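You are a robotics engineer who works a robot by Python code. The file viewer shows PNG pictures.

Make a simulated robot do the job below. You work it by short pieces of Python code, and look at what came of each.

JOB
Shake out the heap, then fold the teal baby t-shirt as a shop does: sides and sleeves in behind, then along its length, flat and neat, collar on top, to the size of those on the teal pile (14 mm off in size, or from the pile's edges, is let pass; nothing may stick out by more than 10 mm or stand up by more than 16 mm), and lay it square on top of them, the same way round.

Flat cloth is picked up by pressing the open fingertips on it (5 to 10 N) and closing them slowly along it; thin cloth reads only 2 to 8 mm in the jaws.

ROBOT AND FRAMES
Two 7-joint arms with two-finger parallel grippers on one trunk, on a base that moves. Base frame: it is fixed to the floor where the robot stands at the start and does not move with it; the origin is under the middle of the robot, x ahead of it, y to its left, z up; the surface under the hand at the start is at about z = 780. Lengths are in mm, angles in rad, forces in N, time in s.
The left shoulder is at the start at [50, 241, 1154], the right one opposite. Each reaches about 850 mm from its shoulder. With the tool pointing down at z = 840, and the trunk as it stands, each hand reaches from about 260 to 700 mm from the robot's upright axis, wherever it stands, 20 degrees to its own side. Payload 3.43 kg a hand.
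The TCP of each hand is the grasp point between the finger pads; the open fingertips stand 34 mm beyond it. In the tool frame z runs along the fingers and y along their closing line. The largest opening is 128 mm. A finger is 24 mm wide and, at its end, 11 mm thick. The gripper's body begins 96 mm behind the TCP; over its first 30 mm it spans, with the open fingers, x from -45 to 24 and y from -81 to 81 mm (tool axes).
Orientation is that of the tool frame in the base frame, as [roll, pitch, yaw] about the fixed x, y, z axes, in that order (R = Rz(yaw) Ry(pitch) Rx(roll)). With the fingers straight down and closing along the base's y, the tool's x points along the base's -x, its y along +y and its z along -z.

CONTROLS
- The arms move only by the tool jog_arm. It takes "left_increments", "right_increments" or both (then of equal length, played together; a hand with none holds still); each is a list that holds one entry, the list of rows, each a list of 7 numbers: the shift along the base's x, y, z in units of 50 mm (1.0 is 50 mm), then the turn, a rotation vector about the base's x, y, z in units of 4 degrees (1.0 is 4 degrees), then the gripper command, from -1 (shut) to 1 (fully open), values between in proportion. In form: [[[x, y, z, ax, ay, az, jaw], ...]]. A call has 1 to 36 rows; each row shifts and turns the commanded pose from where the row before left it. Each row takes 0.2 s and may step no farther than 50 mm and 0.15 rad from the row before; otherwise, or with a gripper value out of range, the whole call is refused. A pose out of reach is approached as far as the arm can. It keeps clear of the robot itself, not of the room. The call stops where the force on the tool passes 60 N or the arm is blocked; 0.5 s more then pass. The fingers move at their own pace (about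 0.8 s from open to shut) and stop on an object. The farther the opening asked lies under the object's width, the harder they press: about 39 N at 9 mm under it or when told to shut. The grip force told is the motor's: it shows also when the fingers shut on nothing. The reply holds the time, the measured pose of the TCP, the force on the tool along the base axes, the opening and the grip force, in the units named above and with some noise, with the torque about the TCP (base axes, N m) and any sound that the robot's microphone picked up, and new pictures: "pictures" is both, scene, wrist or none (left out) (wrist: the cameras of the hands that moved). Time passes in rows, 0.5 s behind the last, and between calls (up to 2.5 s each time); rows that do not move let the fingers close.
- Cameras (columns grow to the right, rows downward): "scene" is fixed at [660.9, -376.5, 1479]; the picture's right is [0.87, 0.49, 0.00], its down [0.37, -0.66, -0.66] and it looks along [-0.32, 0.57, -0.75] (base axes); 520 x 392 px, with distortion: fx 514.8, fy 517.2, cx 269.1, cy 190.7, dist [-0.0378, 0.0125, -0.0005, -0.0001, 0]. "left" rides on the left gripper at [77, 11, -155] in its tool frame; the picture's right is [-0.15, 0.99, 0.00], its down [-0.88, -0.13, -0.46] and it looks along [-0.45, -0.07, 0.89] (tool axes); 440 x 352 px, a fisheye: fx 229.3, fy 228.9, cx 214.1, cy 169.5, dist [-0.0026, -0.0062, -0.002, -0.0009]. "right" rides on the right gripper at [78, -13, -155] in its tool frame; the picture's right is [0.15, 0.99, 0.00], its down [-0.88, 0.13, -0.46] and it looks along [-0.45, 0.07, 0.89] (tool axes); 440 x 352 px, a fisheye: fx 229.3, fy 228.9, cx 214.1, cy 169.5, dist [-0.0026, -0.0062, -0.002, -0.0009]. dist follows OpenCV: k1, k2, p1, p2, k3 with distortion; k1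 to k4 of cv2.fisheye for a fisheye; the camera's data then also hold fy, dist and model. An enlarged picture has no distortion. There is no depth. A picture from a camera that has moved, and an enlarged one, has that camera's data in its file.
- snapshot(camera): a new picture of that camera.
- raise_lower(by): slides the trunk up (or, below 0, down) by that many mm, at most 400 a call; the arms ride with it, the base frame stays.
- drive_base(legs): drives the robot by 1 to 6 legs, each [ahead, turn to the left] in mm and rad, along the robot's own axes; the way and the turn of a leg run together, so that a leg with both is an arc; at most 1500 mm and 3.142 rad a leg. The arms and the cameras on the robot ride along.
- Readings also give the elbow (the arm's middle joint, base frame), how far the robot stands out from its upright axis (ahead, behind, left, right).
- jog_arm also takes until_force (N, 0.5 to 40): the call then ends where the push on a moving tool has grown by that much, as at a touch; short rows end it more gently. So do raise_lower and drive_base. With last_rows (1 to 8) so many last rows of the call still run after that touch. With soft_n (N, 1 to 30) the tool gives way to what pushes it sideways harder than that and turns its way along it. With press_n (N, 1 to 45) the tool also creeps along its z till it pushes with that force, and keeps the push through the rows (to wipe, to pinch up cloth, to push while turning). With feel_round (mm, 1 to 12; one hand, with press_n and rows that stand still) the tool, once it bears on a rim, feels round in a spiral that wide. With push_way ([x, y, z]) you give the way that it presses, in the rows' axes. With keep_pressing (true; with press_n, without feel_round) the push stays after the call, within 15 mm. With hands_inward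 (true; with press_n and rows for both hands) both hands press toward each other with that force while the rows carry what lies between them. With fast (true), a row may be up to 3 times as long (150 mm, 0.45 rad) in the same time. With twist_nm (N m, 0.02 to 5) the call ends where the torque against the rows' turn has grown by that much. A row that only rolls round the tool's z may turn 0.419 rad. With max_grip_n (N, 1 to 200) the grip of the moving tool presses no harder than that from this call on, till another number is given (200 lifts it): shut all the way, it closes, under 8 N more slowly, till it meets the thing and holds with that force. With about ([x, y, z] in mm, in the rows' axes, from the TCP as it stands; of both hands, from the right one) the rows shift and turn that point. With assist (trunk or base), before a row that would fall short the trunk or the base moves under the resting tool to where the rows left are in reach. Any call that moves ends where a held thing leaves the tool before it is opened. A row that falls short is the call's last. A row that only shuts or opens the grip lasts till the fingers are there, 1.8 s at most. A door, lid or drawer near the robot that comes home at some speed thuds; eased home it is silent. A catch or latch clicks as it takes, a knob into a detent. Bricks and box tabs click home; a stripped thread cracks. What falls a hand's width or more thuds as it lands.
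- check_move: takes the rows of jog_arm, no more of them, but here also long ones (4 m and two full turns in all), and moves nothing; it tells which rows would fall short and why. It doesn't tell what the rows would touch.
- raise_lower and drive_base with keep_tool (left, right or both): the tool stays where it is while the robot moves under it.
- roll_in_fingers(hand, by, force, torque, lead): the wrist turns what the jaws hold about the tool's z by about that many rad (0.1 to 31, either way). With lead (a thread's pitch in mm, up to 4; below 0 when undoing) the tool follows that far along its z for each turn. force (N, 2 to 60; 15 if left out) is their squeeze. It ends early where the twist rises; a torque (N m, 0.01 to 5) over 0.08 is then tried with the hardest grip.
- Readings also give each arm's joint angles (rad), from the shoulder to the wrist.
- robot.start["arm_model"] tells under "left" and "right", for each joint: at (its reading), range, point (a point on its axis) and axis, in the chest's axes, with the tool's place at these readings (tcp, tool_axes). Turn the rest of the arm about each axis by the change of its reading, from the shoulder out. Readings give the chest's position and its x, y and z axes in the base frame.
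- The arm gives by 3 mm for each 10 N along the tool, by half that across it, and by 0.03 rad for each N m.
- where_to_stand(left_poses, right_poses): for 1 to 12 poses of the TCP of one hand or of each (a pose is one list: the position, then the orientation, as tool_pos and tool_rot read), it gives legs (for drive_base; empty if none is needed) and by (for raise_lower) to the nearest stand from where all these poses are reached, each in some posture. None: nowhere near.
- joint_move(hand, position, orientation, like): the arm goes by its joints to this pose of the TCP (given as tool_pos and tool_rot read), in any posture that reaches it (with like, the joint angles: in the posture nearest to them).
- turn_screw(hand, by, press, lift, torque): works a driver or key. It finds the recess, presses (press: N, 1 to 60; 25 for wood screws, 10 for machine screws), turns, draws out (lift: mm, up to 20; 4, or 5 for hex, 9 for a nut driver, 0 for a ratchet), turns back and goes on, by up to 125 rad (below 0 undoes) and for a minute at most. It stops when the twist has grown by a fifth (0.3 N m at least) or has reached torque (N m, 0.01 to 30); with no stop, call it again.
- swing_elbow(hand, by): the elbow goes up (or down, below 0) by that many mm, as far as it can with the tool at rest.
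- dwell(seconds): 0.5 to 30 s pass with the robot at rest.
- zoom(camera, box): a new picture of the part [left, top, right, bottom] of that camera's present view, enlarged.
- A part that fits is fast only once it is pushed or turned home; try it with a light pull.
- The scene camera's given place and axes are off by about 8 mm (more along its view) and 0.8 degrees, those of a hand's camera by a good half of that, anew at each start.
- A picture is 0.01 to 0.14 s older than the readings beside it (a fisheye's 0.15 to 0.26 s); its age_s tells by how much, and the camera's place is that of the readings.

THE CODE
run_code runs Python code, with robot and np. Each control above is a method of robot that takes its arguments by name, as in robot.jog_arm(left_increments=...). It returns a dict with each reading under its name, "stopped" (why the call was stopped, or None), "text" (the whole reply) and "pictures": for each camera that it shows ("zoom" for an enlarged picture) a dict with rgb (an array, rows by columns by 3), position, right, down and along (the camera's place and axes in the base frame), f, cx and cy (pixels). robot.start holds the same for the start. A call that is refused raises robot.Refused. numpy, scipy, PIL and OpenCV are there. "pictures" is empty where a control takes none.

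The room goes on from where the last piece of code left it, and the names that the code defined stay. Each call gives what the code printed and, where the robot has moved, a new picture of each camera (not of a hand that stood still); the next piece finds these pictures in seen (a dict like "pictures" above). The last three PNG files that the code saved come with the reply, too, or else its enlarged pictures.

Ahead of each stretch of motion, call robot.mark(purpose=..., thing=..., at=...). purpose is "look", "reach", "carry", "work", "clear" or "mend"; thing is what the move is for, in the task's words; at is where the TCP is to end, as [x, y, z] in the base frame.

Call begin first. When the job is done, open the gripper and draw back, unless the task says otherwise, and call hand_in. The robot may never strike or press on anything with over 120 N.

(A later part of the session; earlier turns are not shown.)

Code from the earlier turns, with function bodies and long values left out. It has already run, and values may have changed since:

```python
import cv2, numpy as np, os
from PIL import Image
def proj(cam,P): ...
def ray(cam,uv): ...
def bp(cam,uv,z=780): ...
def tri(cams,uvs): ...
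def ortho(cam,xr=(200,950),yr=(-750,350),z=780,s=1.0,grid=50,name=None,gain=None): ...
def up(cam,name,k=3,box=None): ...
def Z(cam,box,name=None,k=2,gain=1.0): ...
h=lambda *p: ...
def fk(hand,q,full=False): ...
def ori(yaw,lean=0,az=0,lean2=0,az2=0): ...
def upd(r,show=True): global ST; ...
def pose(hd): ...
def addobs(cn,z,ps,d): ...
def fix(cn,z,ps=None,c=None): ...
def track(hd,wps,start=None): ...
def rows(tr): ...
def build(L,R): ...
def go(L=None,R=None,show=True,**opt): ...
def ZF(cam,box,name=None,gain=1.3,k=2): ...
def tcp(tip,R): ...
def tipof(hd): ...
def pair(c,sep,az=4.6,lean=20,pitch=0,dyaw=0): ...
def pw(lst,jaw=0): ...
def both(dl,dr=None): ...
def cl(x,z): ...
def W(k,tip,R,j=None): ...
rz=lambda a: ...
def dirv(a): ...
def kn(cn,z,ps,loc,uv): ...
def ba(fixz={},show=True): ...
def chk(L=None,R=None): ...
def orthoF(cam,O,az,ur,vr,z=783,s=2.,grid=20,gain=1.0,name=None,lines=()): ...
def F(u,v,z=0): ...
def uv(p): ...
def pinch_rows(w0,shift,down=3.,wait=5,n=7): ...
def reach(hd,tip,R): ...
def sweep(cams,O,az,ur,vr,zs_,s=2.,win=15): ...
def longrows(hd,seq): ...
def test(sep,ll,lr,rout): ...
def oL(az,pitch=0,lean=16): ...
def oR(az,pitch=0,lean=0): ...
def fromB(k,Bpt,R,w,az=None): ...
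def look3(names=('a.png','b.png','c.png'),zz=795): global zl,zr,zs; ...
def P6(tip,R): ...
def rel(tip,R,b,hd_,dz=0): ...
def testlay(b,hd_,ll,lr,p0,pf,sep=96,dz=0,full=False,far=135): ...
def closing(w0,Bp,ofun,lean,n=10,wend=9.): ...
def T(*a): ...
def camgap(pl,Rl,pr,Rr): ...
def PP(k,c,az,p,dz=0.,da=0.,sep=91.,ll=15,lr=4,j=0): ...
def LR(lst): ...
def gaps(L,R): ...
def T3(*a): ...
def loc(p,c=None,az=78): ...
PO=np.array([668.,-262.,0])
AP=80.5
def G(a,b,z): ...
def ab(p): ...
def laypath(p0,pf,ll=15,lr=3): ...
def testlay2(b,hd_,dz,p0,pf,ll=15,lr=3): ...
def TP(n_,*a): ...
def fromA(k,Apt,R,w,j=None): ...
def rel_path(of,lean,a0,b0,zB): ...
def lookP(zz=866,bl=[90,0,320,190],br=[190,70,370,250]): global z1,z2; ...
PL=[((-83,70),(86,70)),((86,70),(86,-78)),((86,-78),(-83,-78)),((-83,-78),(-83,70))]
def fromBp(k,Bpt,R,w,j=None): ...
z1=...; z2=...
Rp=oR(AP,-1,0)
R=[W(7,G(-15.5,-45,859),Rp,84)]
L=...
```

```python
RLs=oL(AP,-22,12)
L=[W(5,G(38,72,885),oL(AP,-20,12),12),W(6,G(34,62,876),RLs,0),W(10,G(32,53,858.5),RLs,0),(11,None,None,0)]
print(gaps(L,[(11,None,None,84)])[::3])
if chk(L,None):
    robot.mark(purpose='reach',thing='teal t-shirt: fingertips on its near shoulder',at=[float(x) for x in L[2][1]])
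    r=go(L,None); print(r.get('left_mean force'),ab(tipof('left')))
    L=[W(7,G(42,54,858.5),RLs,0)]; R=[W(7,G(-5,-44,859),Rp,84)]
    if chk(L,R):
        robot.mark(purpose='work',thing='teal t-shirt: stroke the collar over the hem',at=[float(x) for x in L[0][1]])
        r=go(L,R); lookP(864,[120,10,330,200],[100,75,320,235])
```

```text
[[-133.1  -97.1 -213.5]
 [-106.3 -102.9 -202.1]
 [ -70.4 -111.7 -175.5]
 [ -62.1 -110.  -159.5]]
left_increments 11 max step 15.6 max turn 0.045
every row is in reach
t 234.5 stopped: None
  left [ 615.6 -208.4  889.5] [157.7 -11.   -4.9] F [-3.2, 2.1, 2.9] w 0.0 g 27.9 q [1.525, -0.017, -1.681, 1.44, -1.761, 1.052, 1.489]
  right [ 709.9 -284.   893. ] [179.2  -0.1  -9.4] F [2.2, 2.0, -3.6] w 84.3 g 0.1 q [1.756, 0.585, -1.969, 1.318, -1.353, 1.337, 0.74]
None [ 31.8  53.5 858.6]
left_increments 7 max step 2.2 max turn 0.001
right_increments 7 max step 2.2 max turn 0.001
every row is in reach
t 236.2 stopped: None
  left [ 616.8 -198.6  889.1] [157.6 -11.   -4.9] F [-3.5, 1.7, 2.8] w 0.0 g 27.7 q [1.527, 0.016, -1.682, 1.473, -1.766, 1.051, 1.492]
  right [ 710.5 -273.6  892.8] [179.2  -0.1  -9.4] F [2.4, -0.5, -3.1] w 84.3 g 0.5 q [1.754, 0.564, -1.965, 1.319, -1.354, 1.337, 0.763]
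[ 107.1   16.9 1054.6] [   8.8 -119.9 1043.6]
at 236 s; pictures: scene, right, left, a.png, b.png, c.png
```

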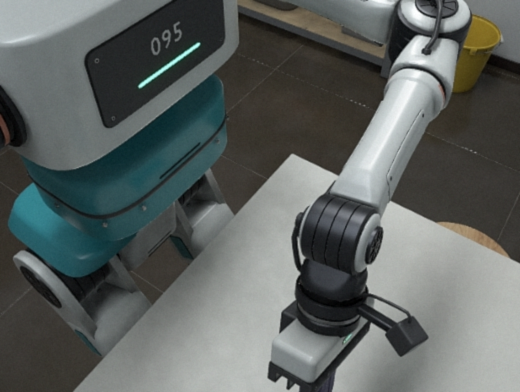

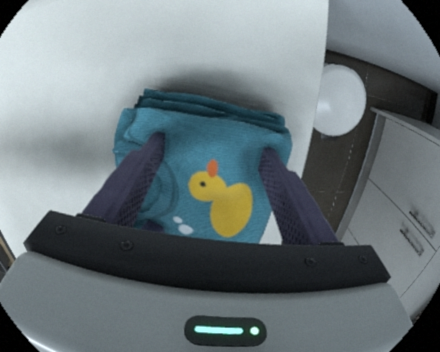

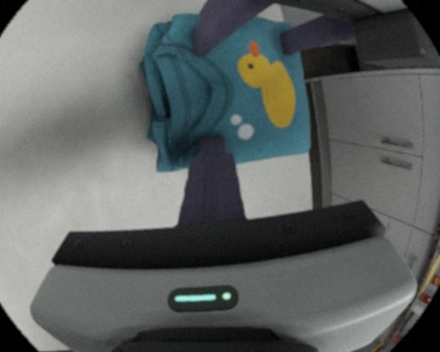

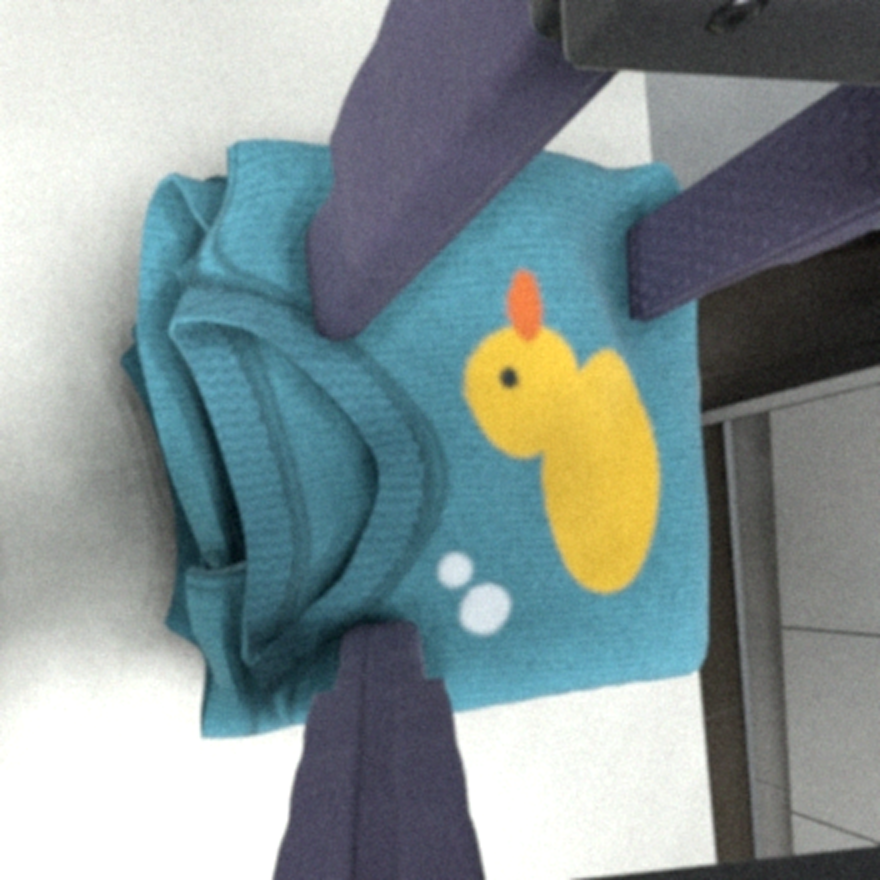

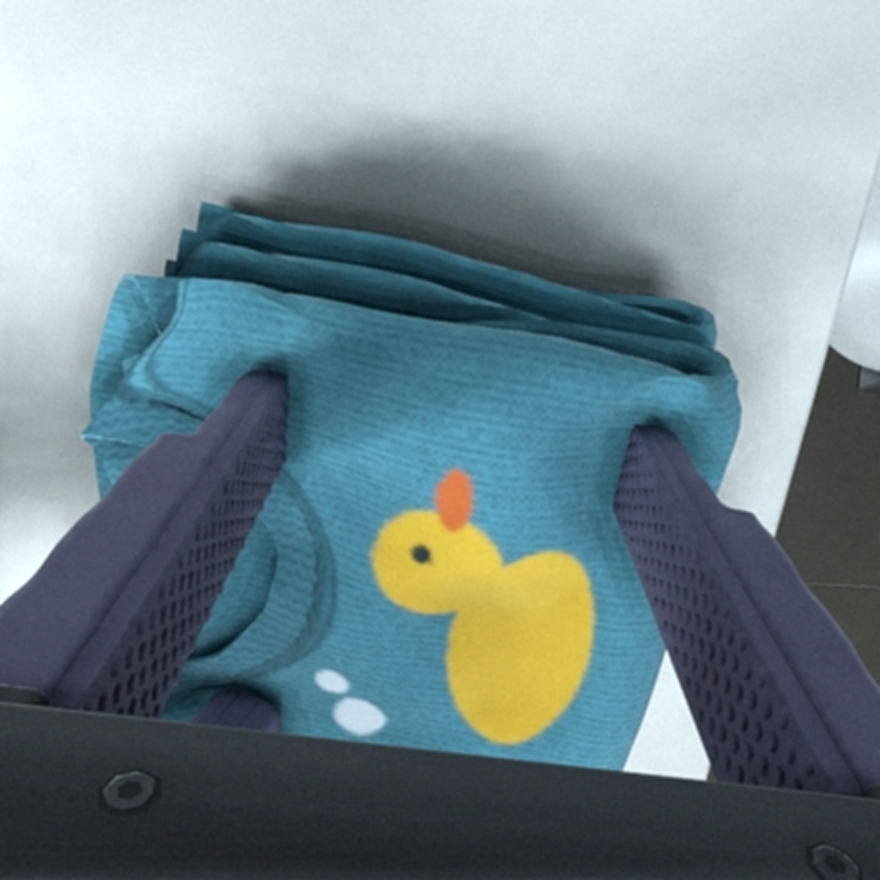

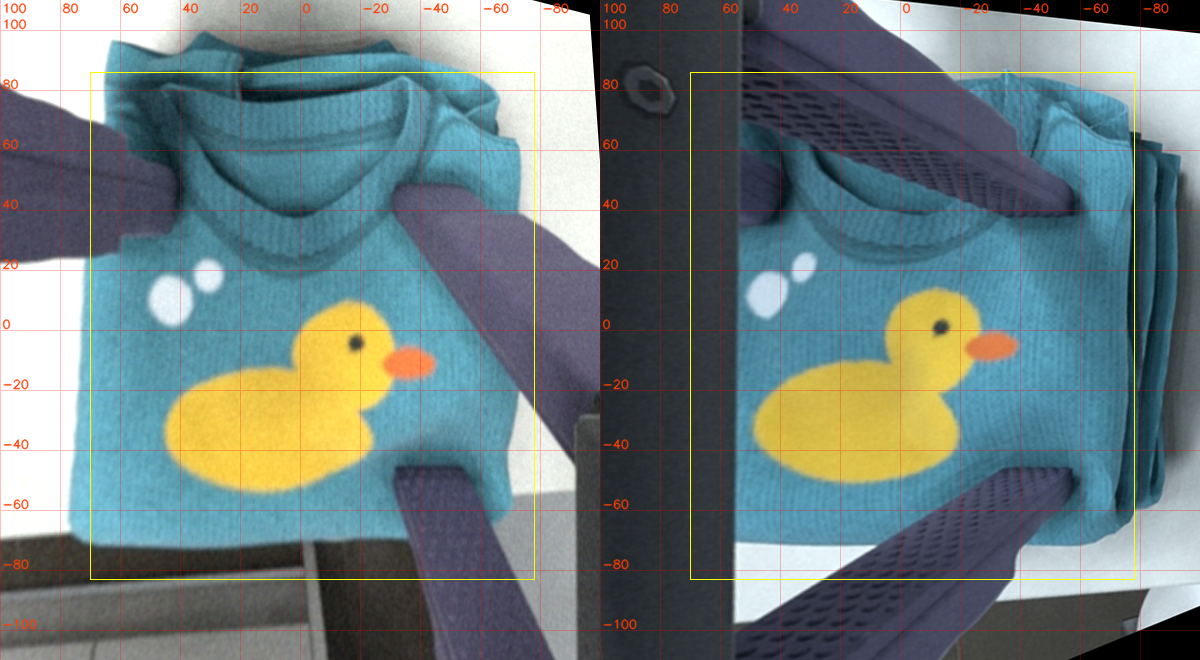

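```python
cam=fix('right',seen['right'])
for px in((372,110),(350,190),(335,235)): print('cabinet foot',np.round(bp(cam,px,0),0))
for px in((327,5),(315,100),(300,190)): print('table edge',np.round(bp(cam,px,781),0))
def oY(lean=20): return ori(AP+180,lean,AP)
L=[W(3,G(44,56,878),RLs,0),W(8,G(56,50,892),ori(AP+125,20,AP+15),10),W(17,G(58,6,884),oY(),18)]
R=[W(3,G(-6,-44,882),Rp,84),W(8,G(-50,-30,895),oR(AP,14,0),55),W(14,G(-72,-12,886),oR(AP,20,0),34),(17,None,None,34)]
a=track('left',L); b=track('right',R)
def hull(p,Rm):
    pts=[[x,y,z] for x in(-45,24) for y in(-81,-40,0,40,81) for z in(-96,-130,-165)]+[[x,y,z] for x in(56,98) for y in(-33,33) for z in(-150,-185)]+[[x,y,z] for x in(-12,12) for y in(-40,0,40) for z in(-60,-20,34)]
    return p+np.array(pts,float)@Rm.T
def mind(a,b): return [int(np.min(np.linalg.norm(hull(a[0][i],a[1][i].as_matrix())[:,None]-hull(b[0][i],b[1][i].as_matrix())[None],axis=2))) for i in range(len(a[0]))]
print(mind(a,b)); chk(L,R)
```

```text
cabinet foot [[  603. -1152.     0.]]
cabinet foot [[   93. -1121.     0.]]
cabinet foot [[ -285. -1125.     0.]]
table edge [[ 870. -412.  781.]]
table edge [[ 747. -400.  781.]]
table edge [[ 618. -397.  781.]]
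[9, 9, 9, 10, 25, 43, 20, 31, 41, 31, 38, 56, 62, 70, 74, 78, 81, 82]
left_increments 17 max step 8.7 max turn 0.159
right_increments 17 max step 14.7 max turn 0.071
every row is in reach
at 236 s; pictures: scene
```

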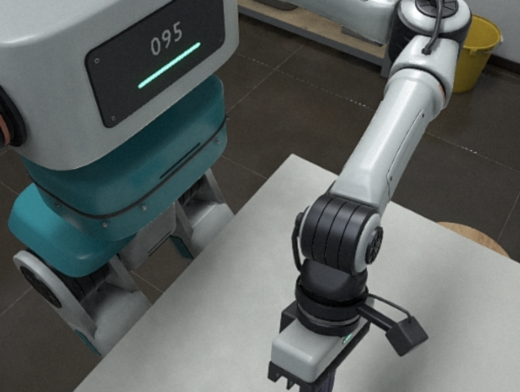

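```python
L=[W(3,G(46,57,878),RLs,0),W(10,G(56,50,892),ori(AP+125,20,AP+15),10),W(18,G(58,6,884),oY(),18)]
R=[W(3,G(-8,-44,882),Rp,84),W(8,G(-50,-30,895),oR(AP,14,0),55),W(14,G(-72,-12,888),oR(AP,20,0),34),(18,None,None,34)]
if chk(L,R):
    robot.mark(purpose='reach',thing='teal t-shirt: back of the neck (left hand) and fold (right hand)',at=[float(x) for x in L[-1][1]])
    r=go(L,R)
    z1=ZF('left',[120,20,310,210],'a.png',1.6); z2=ZF('right',[60,70,280,235],'b.png',1.3)
    o=[orthoF(z,PO,80.5,(-110,110),(-100,100),z=864,s=3,gain=g,lines=PL) for z,g in((z1,1.6),(z2,1.3))]
    Image.fromarray(np.hstack(o)).save('c.png'); print(ab(z1['position']),ab(z2['position']))
```

```text
left_increments 18 max step 9.0 max turn 0.165
right_increments 18 max step 13.9 max turn 0.071
every row is in reach
at 236 s; pictures: scene
```

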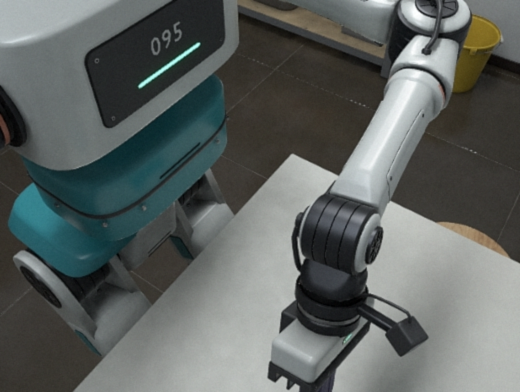

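```python
L=[W(3,G(46,57,878),RLs,0),W(11,G(56,48,892),ori(AP+132,20,AP+15),10),W(19,G(58,6,884),oY(),18)]
R=[W(3,G(-8,-44,882),Rp,84),W(8,G(-50,-30,895),oR(AP,14,0),55),W(14,G(-72,-12,888),oR(AP,20,0),34),(19,None,None,34)]
def look2(bl,br,zz=864):
    lookP(zz,bl,br)
if chk(L,R):
    robot.mark(purpose='reach',thing='teal t-shirt: back of the neck (left hand) and fold (right hand)',at=[float(x) for x in L[-1][1]])
    r=go(L,R); look2([120,20,310,210],[60,70,280,235])
```

```text
left_increments 19 max step 9.1 max turn 0.142
right_increments 19 max step 13.9 max turn 0.071
every row is in reach
t 240.6 stopped: None
  left [ 673.9 -192.5  916.4] [-180.    19.9   80.2] F [-4.2, 0.2, -0.1] w 18.0 g 0.1 q [1.518, -0.105, -1.532, 0.969, -1.447, 1.286, 2.548]
  right [ 666.4 -346.4  919.8] [-160.6    0.2   -9.5] F [1.5, 0.5, -2.7] w 34.1 g 0.0 q [1.759, 0.974, -1.885, 1.442, -1.134, 1.278, 0.44]
[ 197.9   -7.6 1040.7] [-123.1  -89.4 1065.3]
at 241 s; pictures: scene, right, left, a.png, b.png, c.png
```

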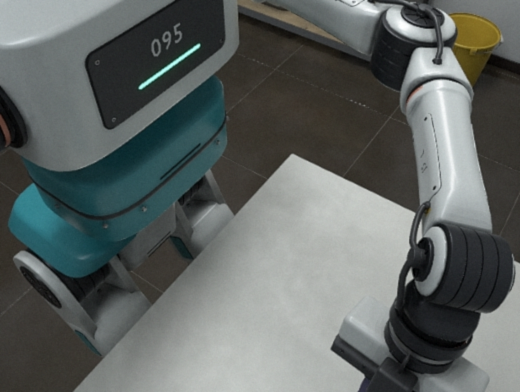

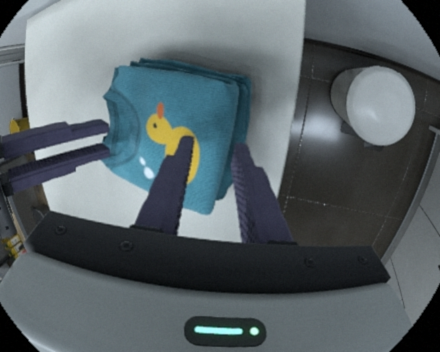

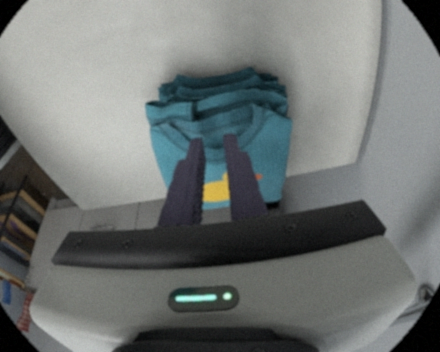

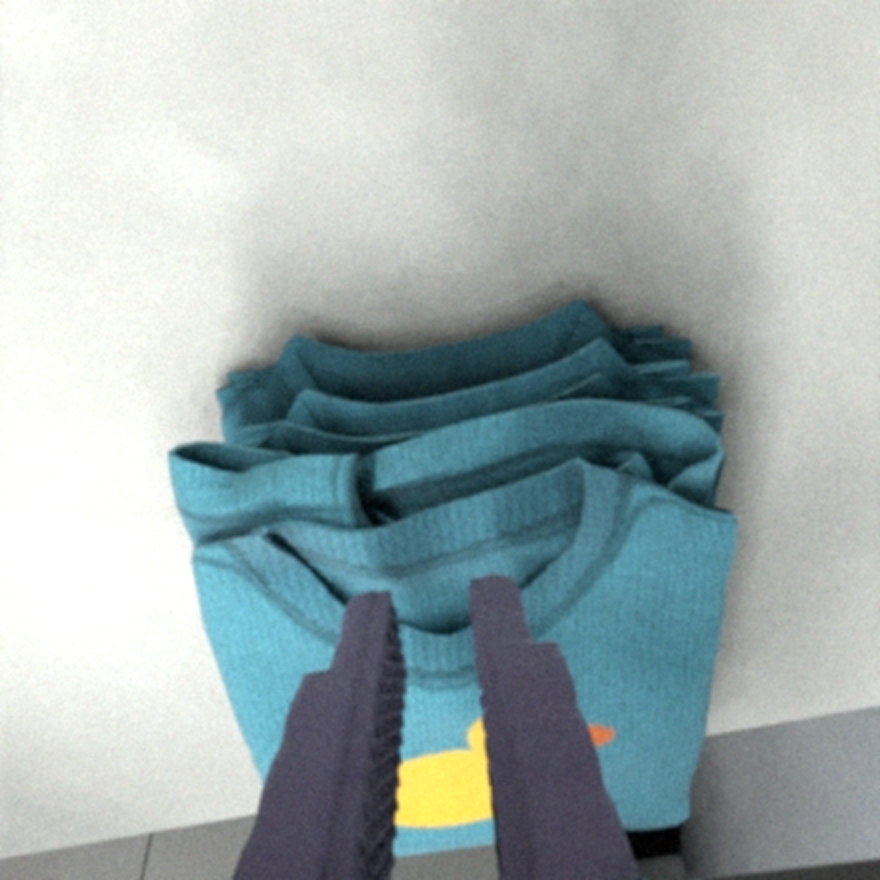

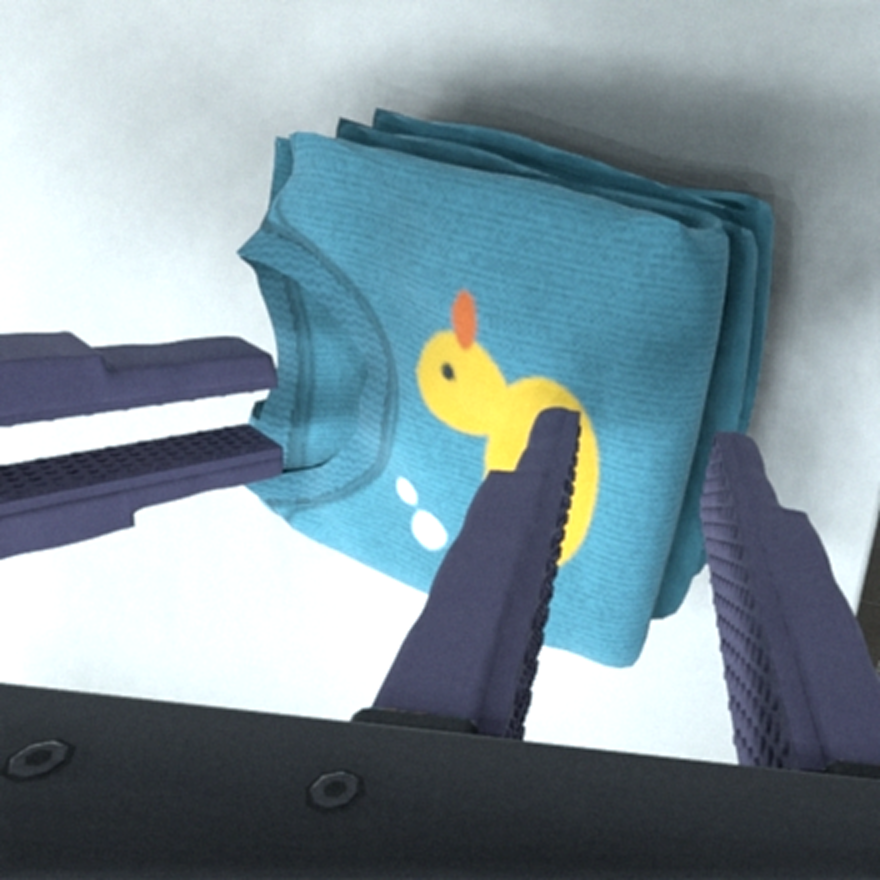

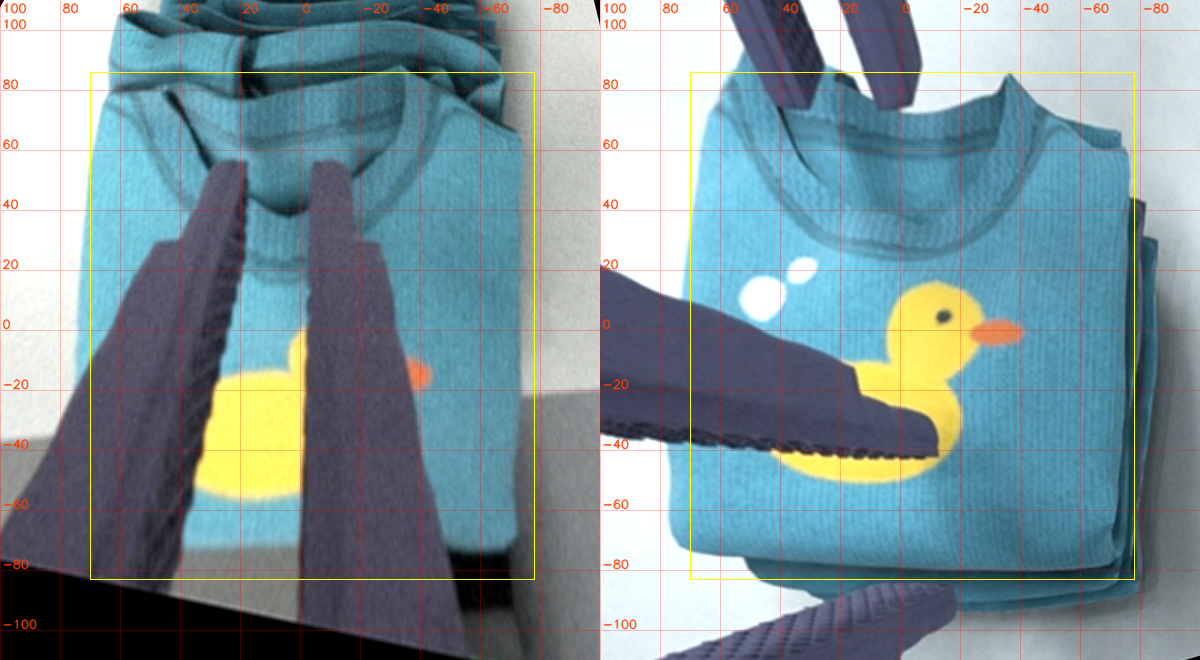

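```python
L=[W(6,G(55,4,855),oY(),20),(9,None,None,20)]
if chk(L,None):
    robot.mark(purpose='reach',thing='teal t-shirt: back panel inside the neck',at=[float(x) for x in L[0][1]])
    r=go(L,None); print(r.get('left_mean force'),ab(tipof('left')))
    y1=ZF('left',[130,60,300,200],'c.png',1.6)
```

```text
left_increments 9 max step 7.1 max turn 0.001
every row is in reach
t 242.5 stopped: None
  left [ 674.6 -195.2  887.1] [-179.9   19.9   80.7] F [-1.2, 0.6, 1.8] w 18.9 g 0.1 q [1.471, -0.12, -1.559, 0.941, -1.468, 1.243, 2.536]
  right [ 666.3 -346.4  919.7] [-160.6    0.3   -9.5] F [1.3, 0.0, -2.9] w 34.1 g 0.0 q [1.759, 0.974, -1.885, 1.442, -1.134, 1.278, 0.44]
[-1.29, 0.4, 1.77] [ 55.4   4.5 855.1]
at 243 s; pictures: scene, left, c.png
```

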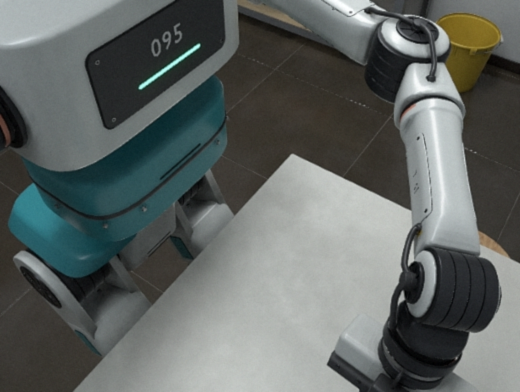

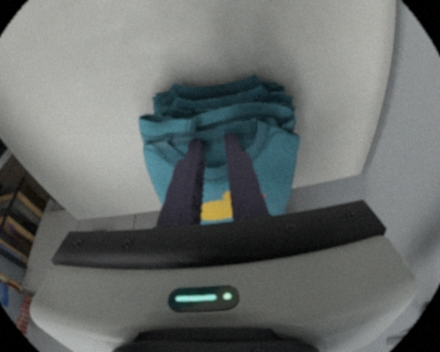

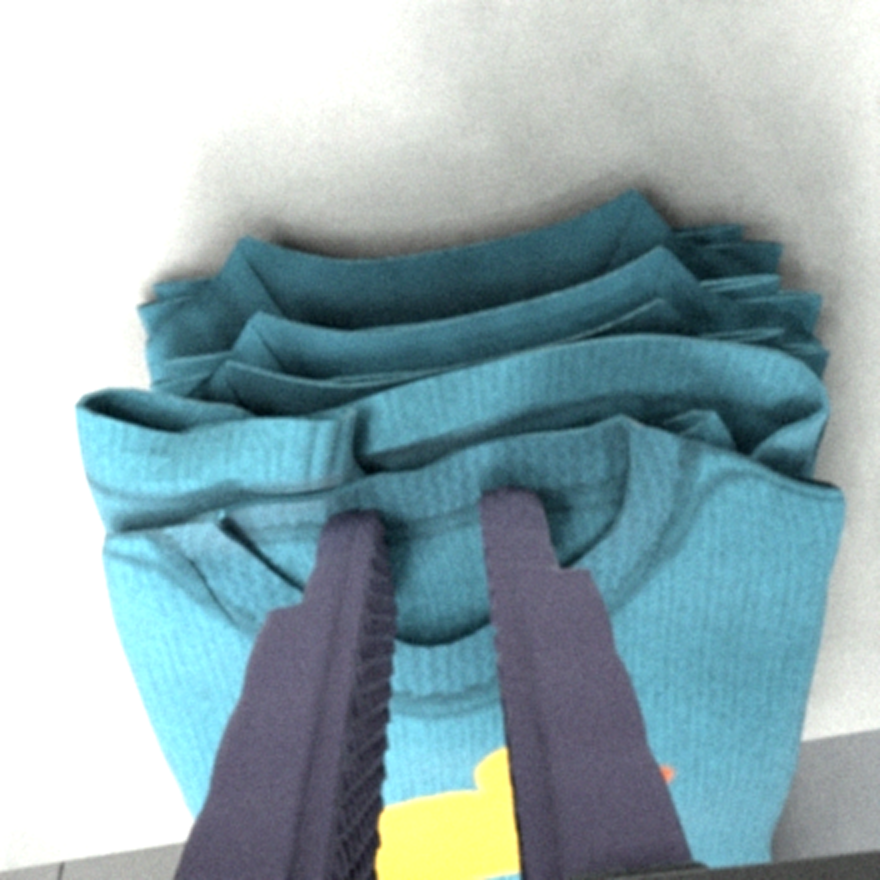

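```python
L=[W(2,G(55.5,4.5,853.3),oY(),20),W(10,G(69.5,4.5,853.3),oY(),28),(12,None,None,28)]
if chk(L,None):
    robot.mark(purpose='work',thing='teal t-shirt: stroke the collar forward over the hem',at=[float(x) for x in L[1][1]])
    r=go(L,None); print(r.get('left_mean force'),ab(tipof('left')))
    look2([130,60,300,200],[60,40,280,235])
```

```text
left_increments 12 max step 2.5 max turn 0.002
every row is in reach
t 246.1 stopped: None
  left [ 677.5 -181.2  884.9] [-180.    20.2   80.4] F [-3.0, 0.9, 2.7] w 28.2 g 0.3 q [1.466, -0.068, -1.559, 0.995, -1.47, 1.236, 2.532]
  right [ 666.3 -346.3  919.8] [-160.6    0.2   -9.5] F [1.1, -0.2, -2.6] w 34.1 g 0.1 q [1.759, 0.974, -1.885, 1.442, -1.134, 1.278, 0.44]
[-2.82, 0.44, 2.97] [ 69.5   4.  853. ]
[ 210.4   -8.9 1008.5] [-123.1  -89.3 1065.4]
at 246 s; pictures: scene, left, a.png, b.png, c.png
```

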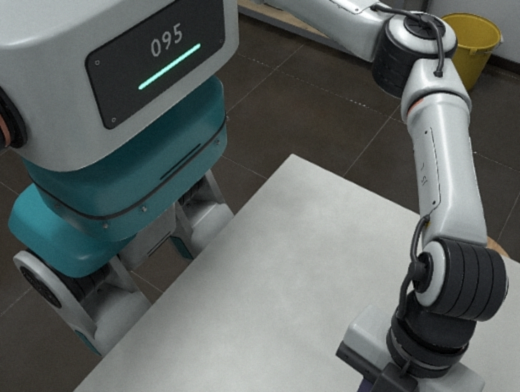

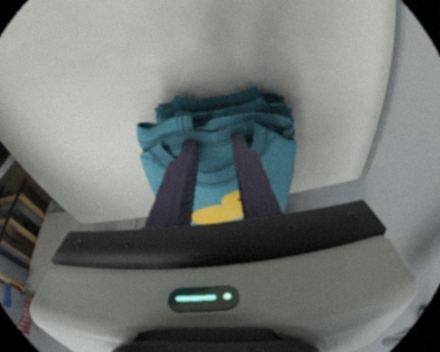

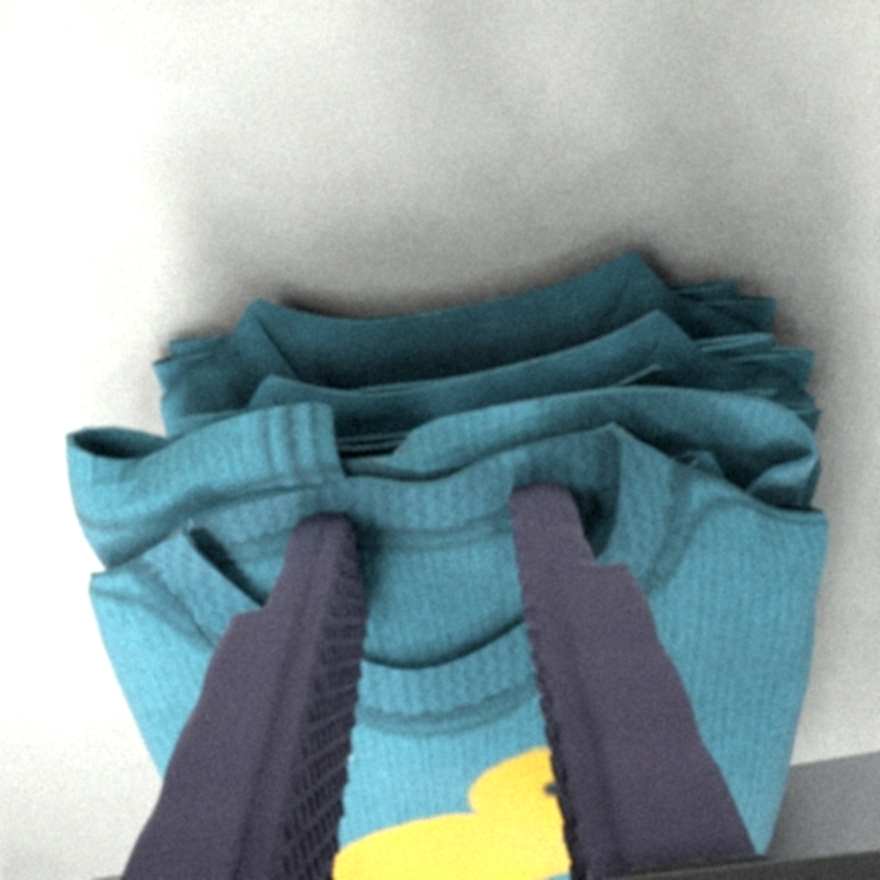

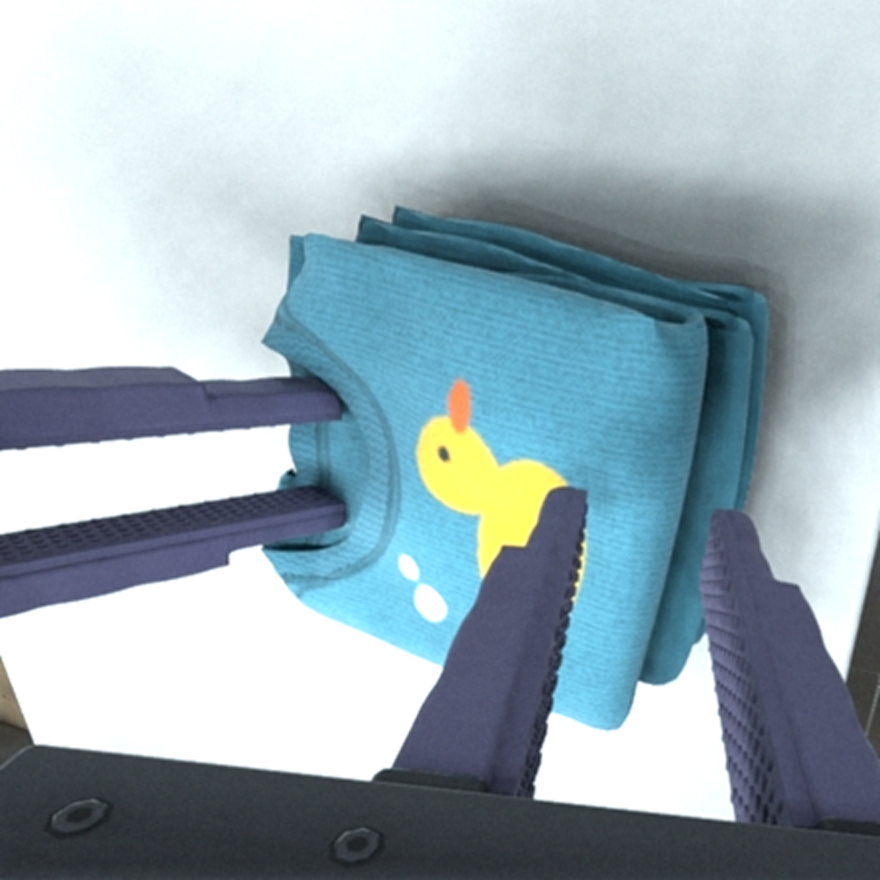

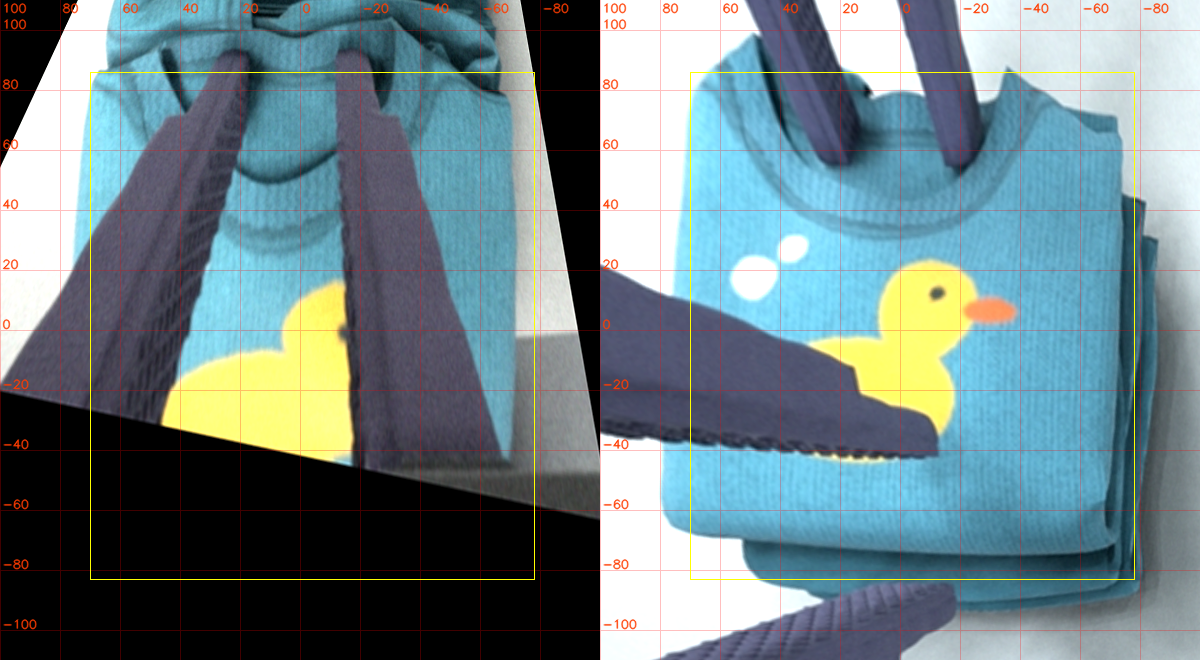

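```python
L=[W(4,G(69.5,4.5,876),oY(),28),W(9,G(85,4,905),oY(14),60)]
if chk(L,None):
    robot.mark(purpose='clear',thing='teal t-shirt collar',at=[float(x) for x in L[1][1]])
    r=go(L,None)
    look2([130,60,300,220],[60,40,280,235])
```

```text
left_increments 9 max step 8.5 max turn 0.031
every row is in reach
t 248.3 stopped: None
  left [ 679.5 -169.4  938.3] [180.   13.9  80.5] F [-1.2, 0.2, 0.8] w 60.3 g 0.0 q [1.59, -0.106, -1.548, 0.962, -1.436, 1.393, 2.566]
  right [ 666.4 -346.3  919.7] [-160.6    0.3   -9.5] F [0.8, -0.5, -3.0] w 34.1 g 0.2 q [1.759, 0.974, -1.885, 1.442, -1.134, 1.278, 0.44]
[ 208.    -8.8 1075.1] [-123.1  -89.4 1065.3]
at 248 s; pictures: scene, left, a.png, b.png, c.png
```

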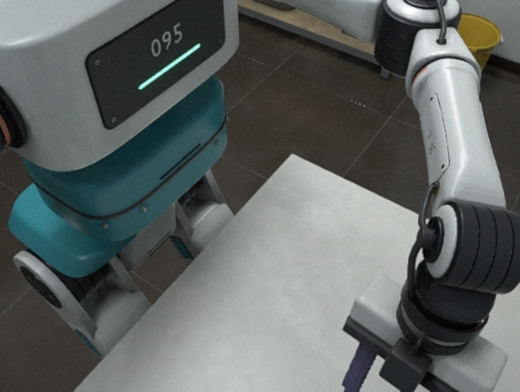

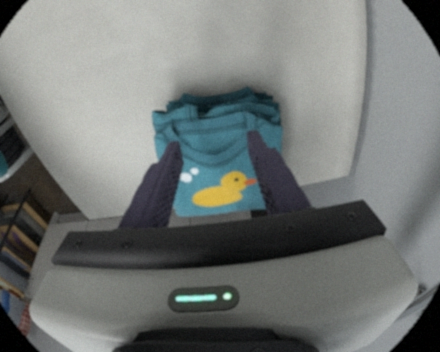

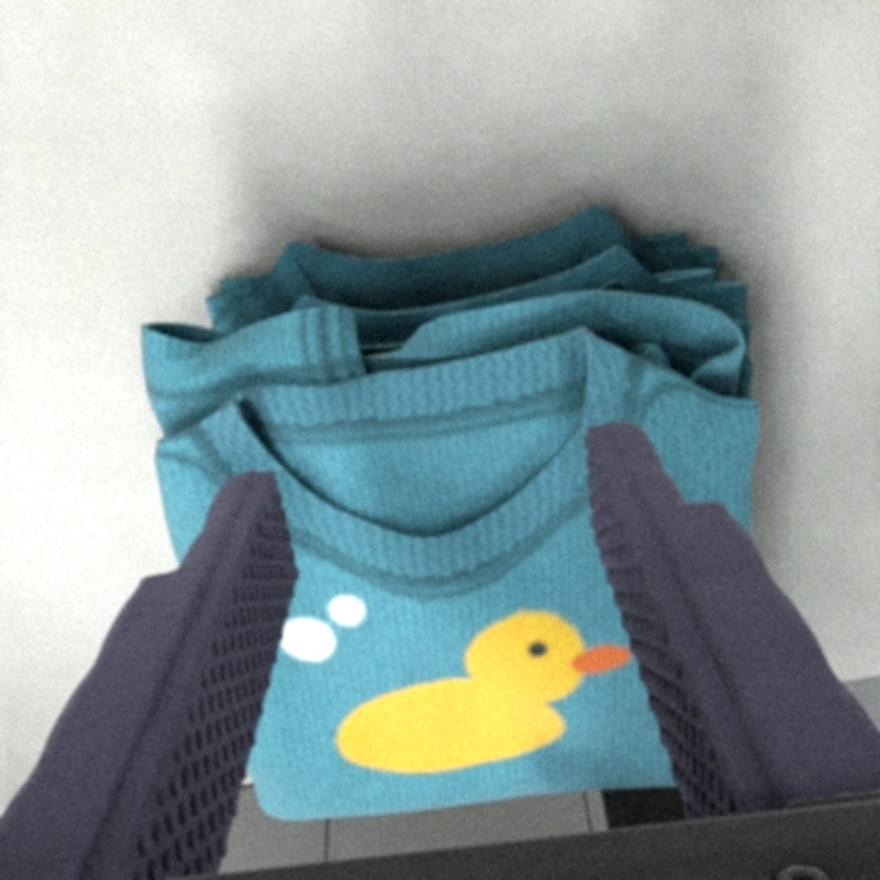

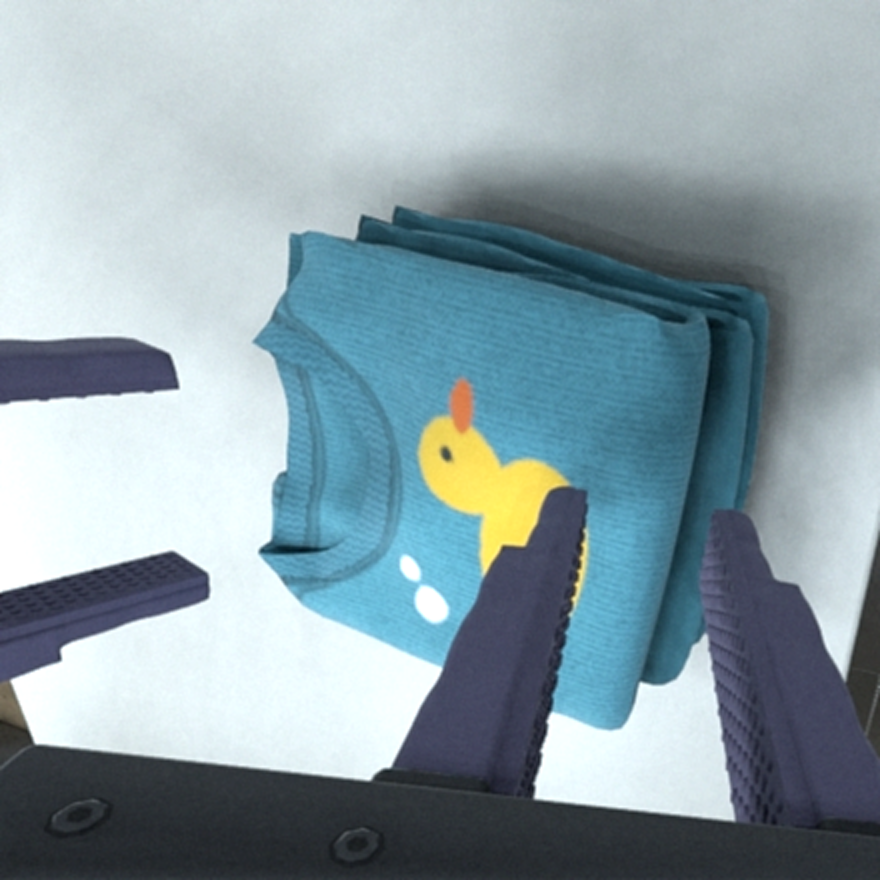

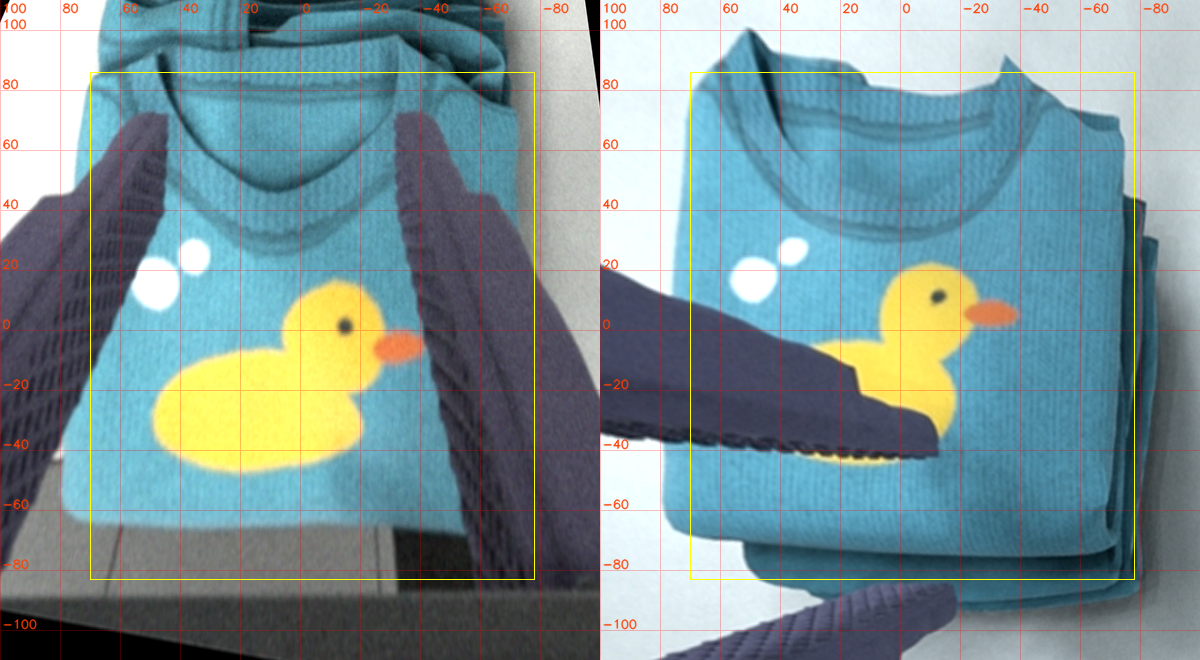

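```python
Rf=oR(AP,30,0)
Bf=lambda w: G(-57,5,849.8+w*0.5)
R=[fromBp(4,G(-58,1,880),Rf,29),fromBp(8,Bf(29),Rf,29)]
ws=[29,25,21,17,13,10.5]
for i in range(1,len(ws)+1):
    R.append(fromBp(8+i,Bf(ws[i-1]),Rf,ws[i-1],ws[i] if i<len(ws) else 0))
R+=[fromBp(16,G(-57,5,853.8),Rf,6,0),(18,None,None,0)]
if chk(None,R):
    robot.mark(purpose='reach',thing='teal t-shirt: middle of its fold',at=[float(x) for x in R[-2][1]])
    r=go(None,R); print(r.get('right_mean force'),ab(tipof('right')))
    y1=ZF('right',[150,70,290,225],'a.png',1.3); y2=ZF('left',[150,80,300,230],'b.png',1.6)
```

```text
right_increments 18 max step 7.4 max turn 0.064
every row is in reach
t 252.1 stopped: None
  left [ 679.6 -169.6  938.2] [179.9  14.   80.5] F [-1.7, 0.6, 1.4] w 60.3 g 0.0 q [1.59, -0.106, -1.548, 0.962, -1.436, 1.393, 2.566]
  right [ 650.4 -337.1  882.3] [-149.8    0.1   -9.5] F [1.3, -0.3, -2.3] w 3.5 g 9.4 q [1.607, 1.065, -1.836, 1.463, -1.007, 1.148, 0.284]
[1.18, -0.31, -2.33] [-59.9   5.  852.9]
at 253 s; pictures: scene, right, a.png, b.png
```

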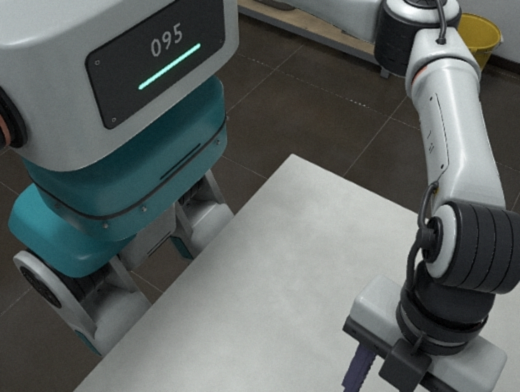

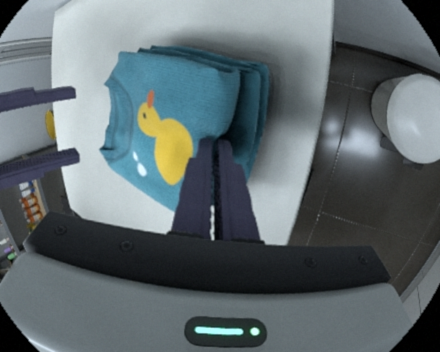

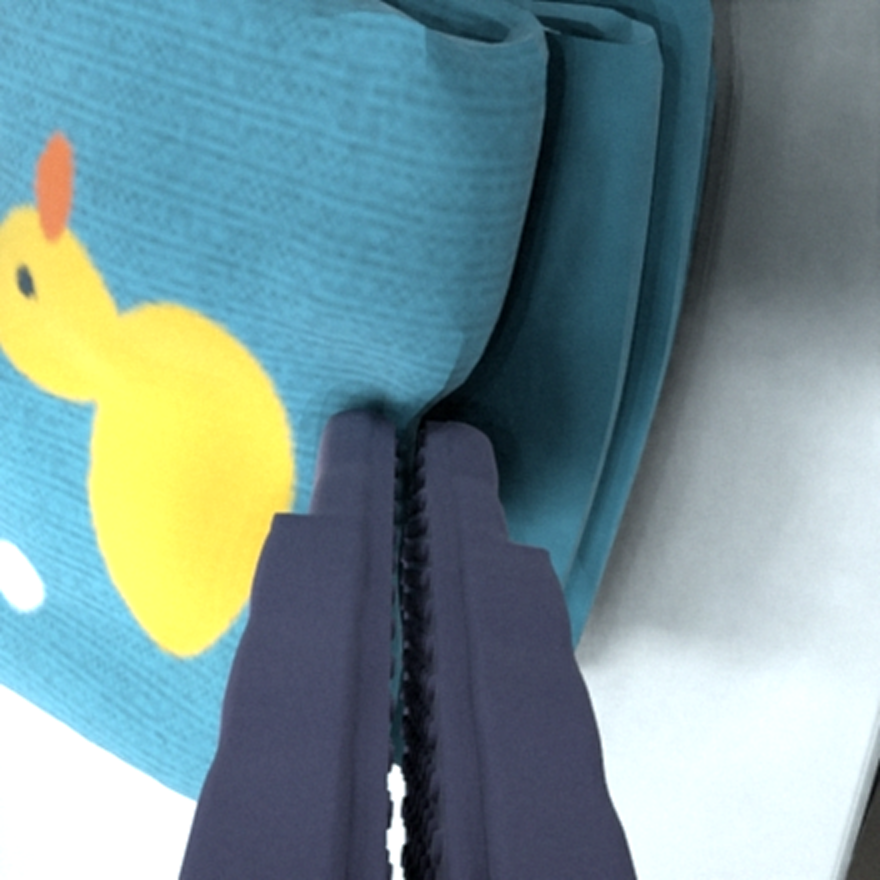

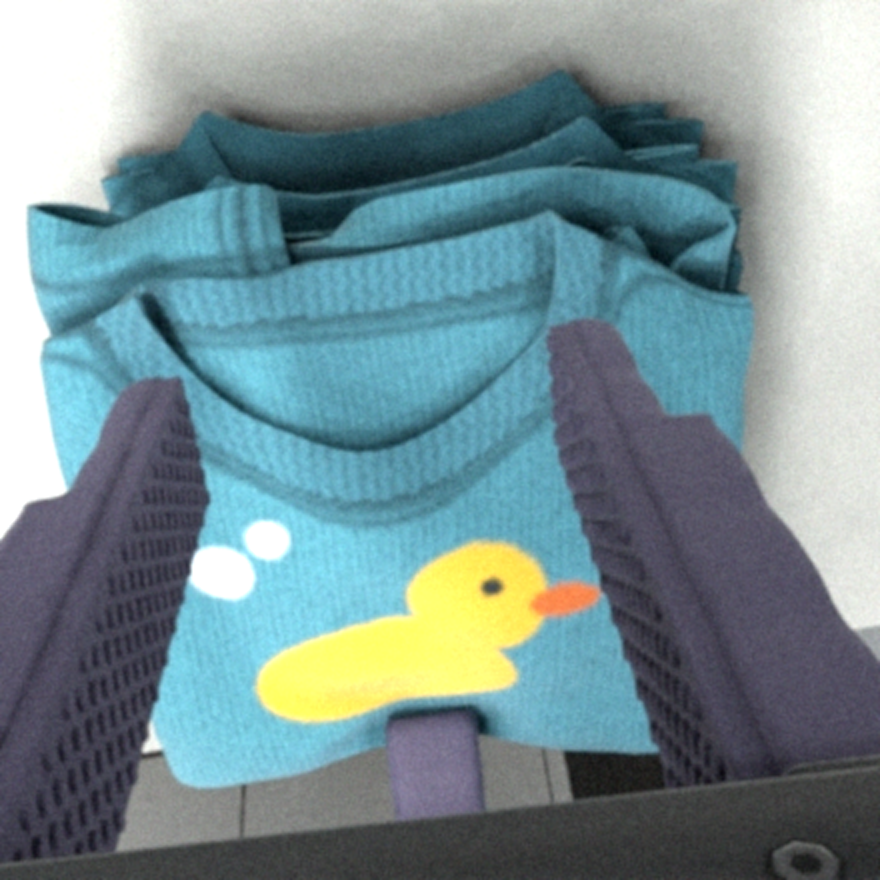

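```python
R=[W(10,G(-86,0,855.5),oR(AP,34,0),0)]
if chk(None,R):
    robot.mark(purpose='work',thing='teal t-shirt: draw it back by the fold',at=[float(x) for x in R[-1][1]])
    r=go(None,R); print(ab(tipof('right')))
    look2([130,70,300,230],[60,30,280,235])
```

```text
right_increments 10 max step 4.2 max turn 0.01
every row is in reach
t 255.1 stopped: None
  left [ 679.6 -169.5  938.2] [179.9  14.   80.5] F [-1.6, 1.2, 0.8] w 60.3 g 0.1 q [1.59, -0.106, -1.548, 0.962, -1.436, 1.393, 2.566]
  right [ 650.6 -365.5  883.1] [-146.1   -0.3   -9.4] F [2.2, 3.0, -2.1] w 3.3 g 9.3 q [1.562, 1.096, -1.798, 1.365, -0.923, 1.194, 0.14]
[-86.   -0.  854.9]
[ 207.9   -8.9 1075.1] [-179.6  -75.7 1014.5]
at 255 s; pictures: scene, right, a.png, b.png, c.png
```

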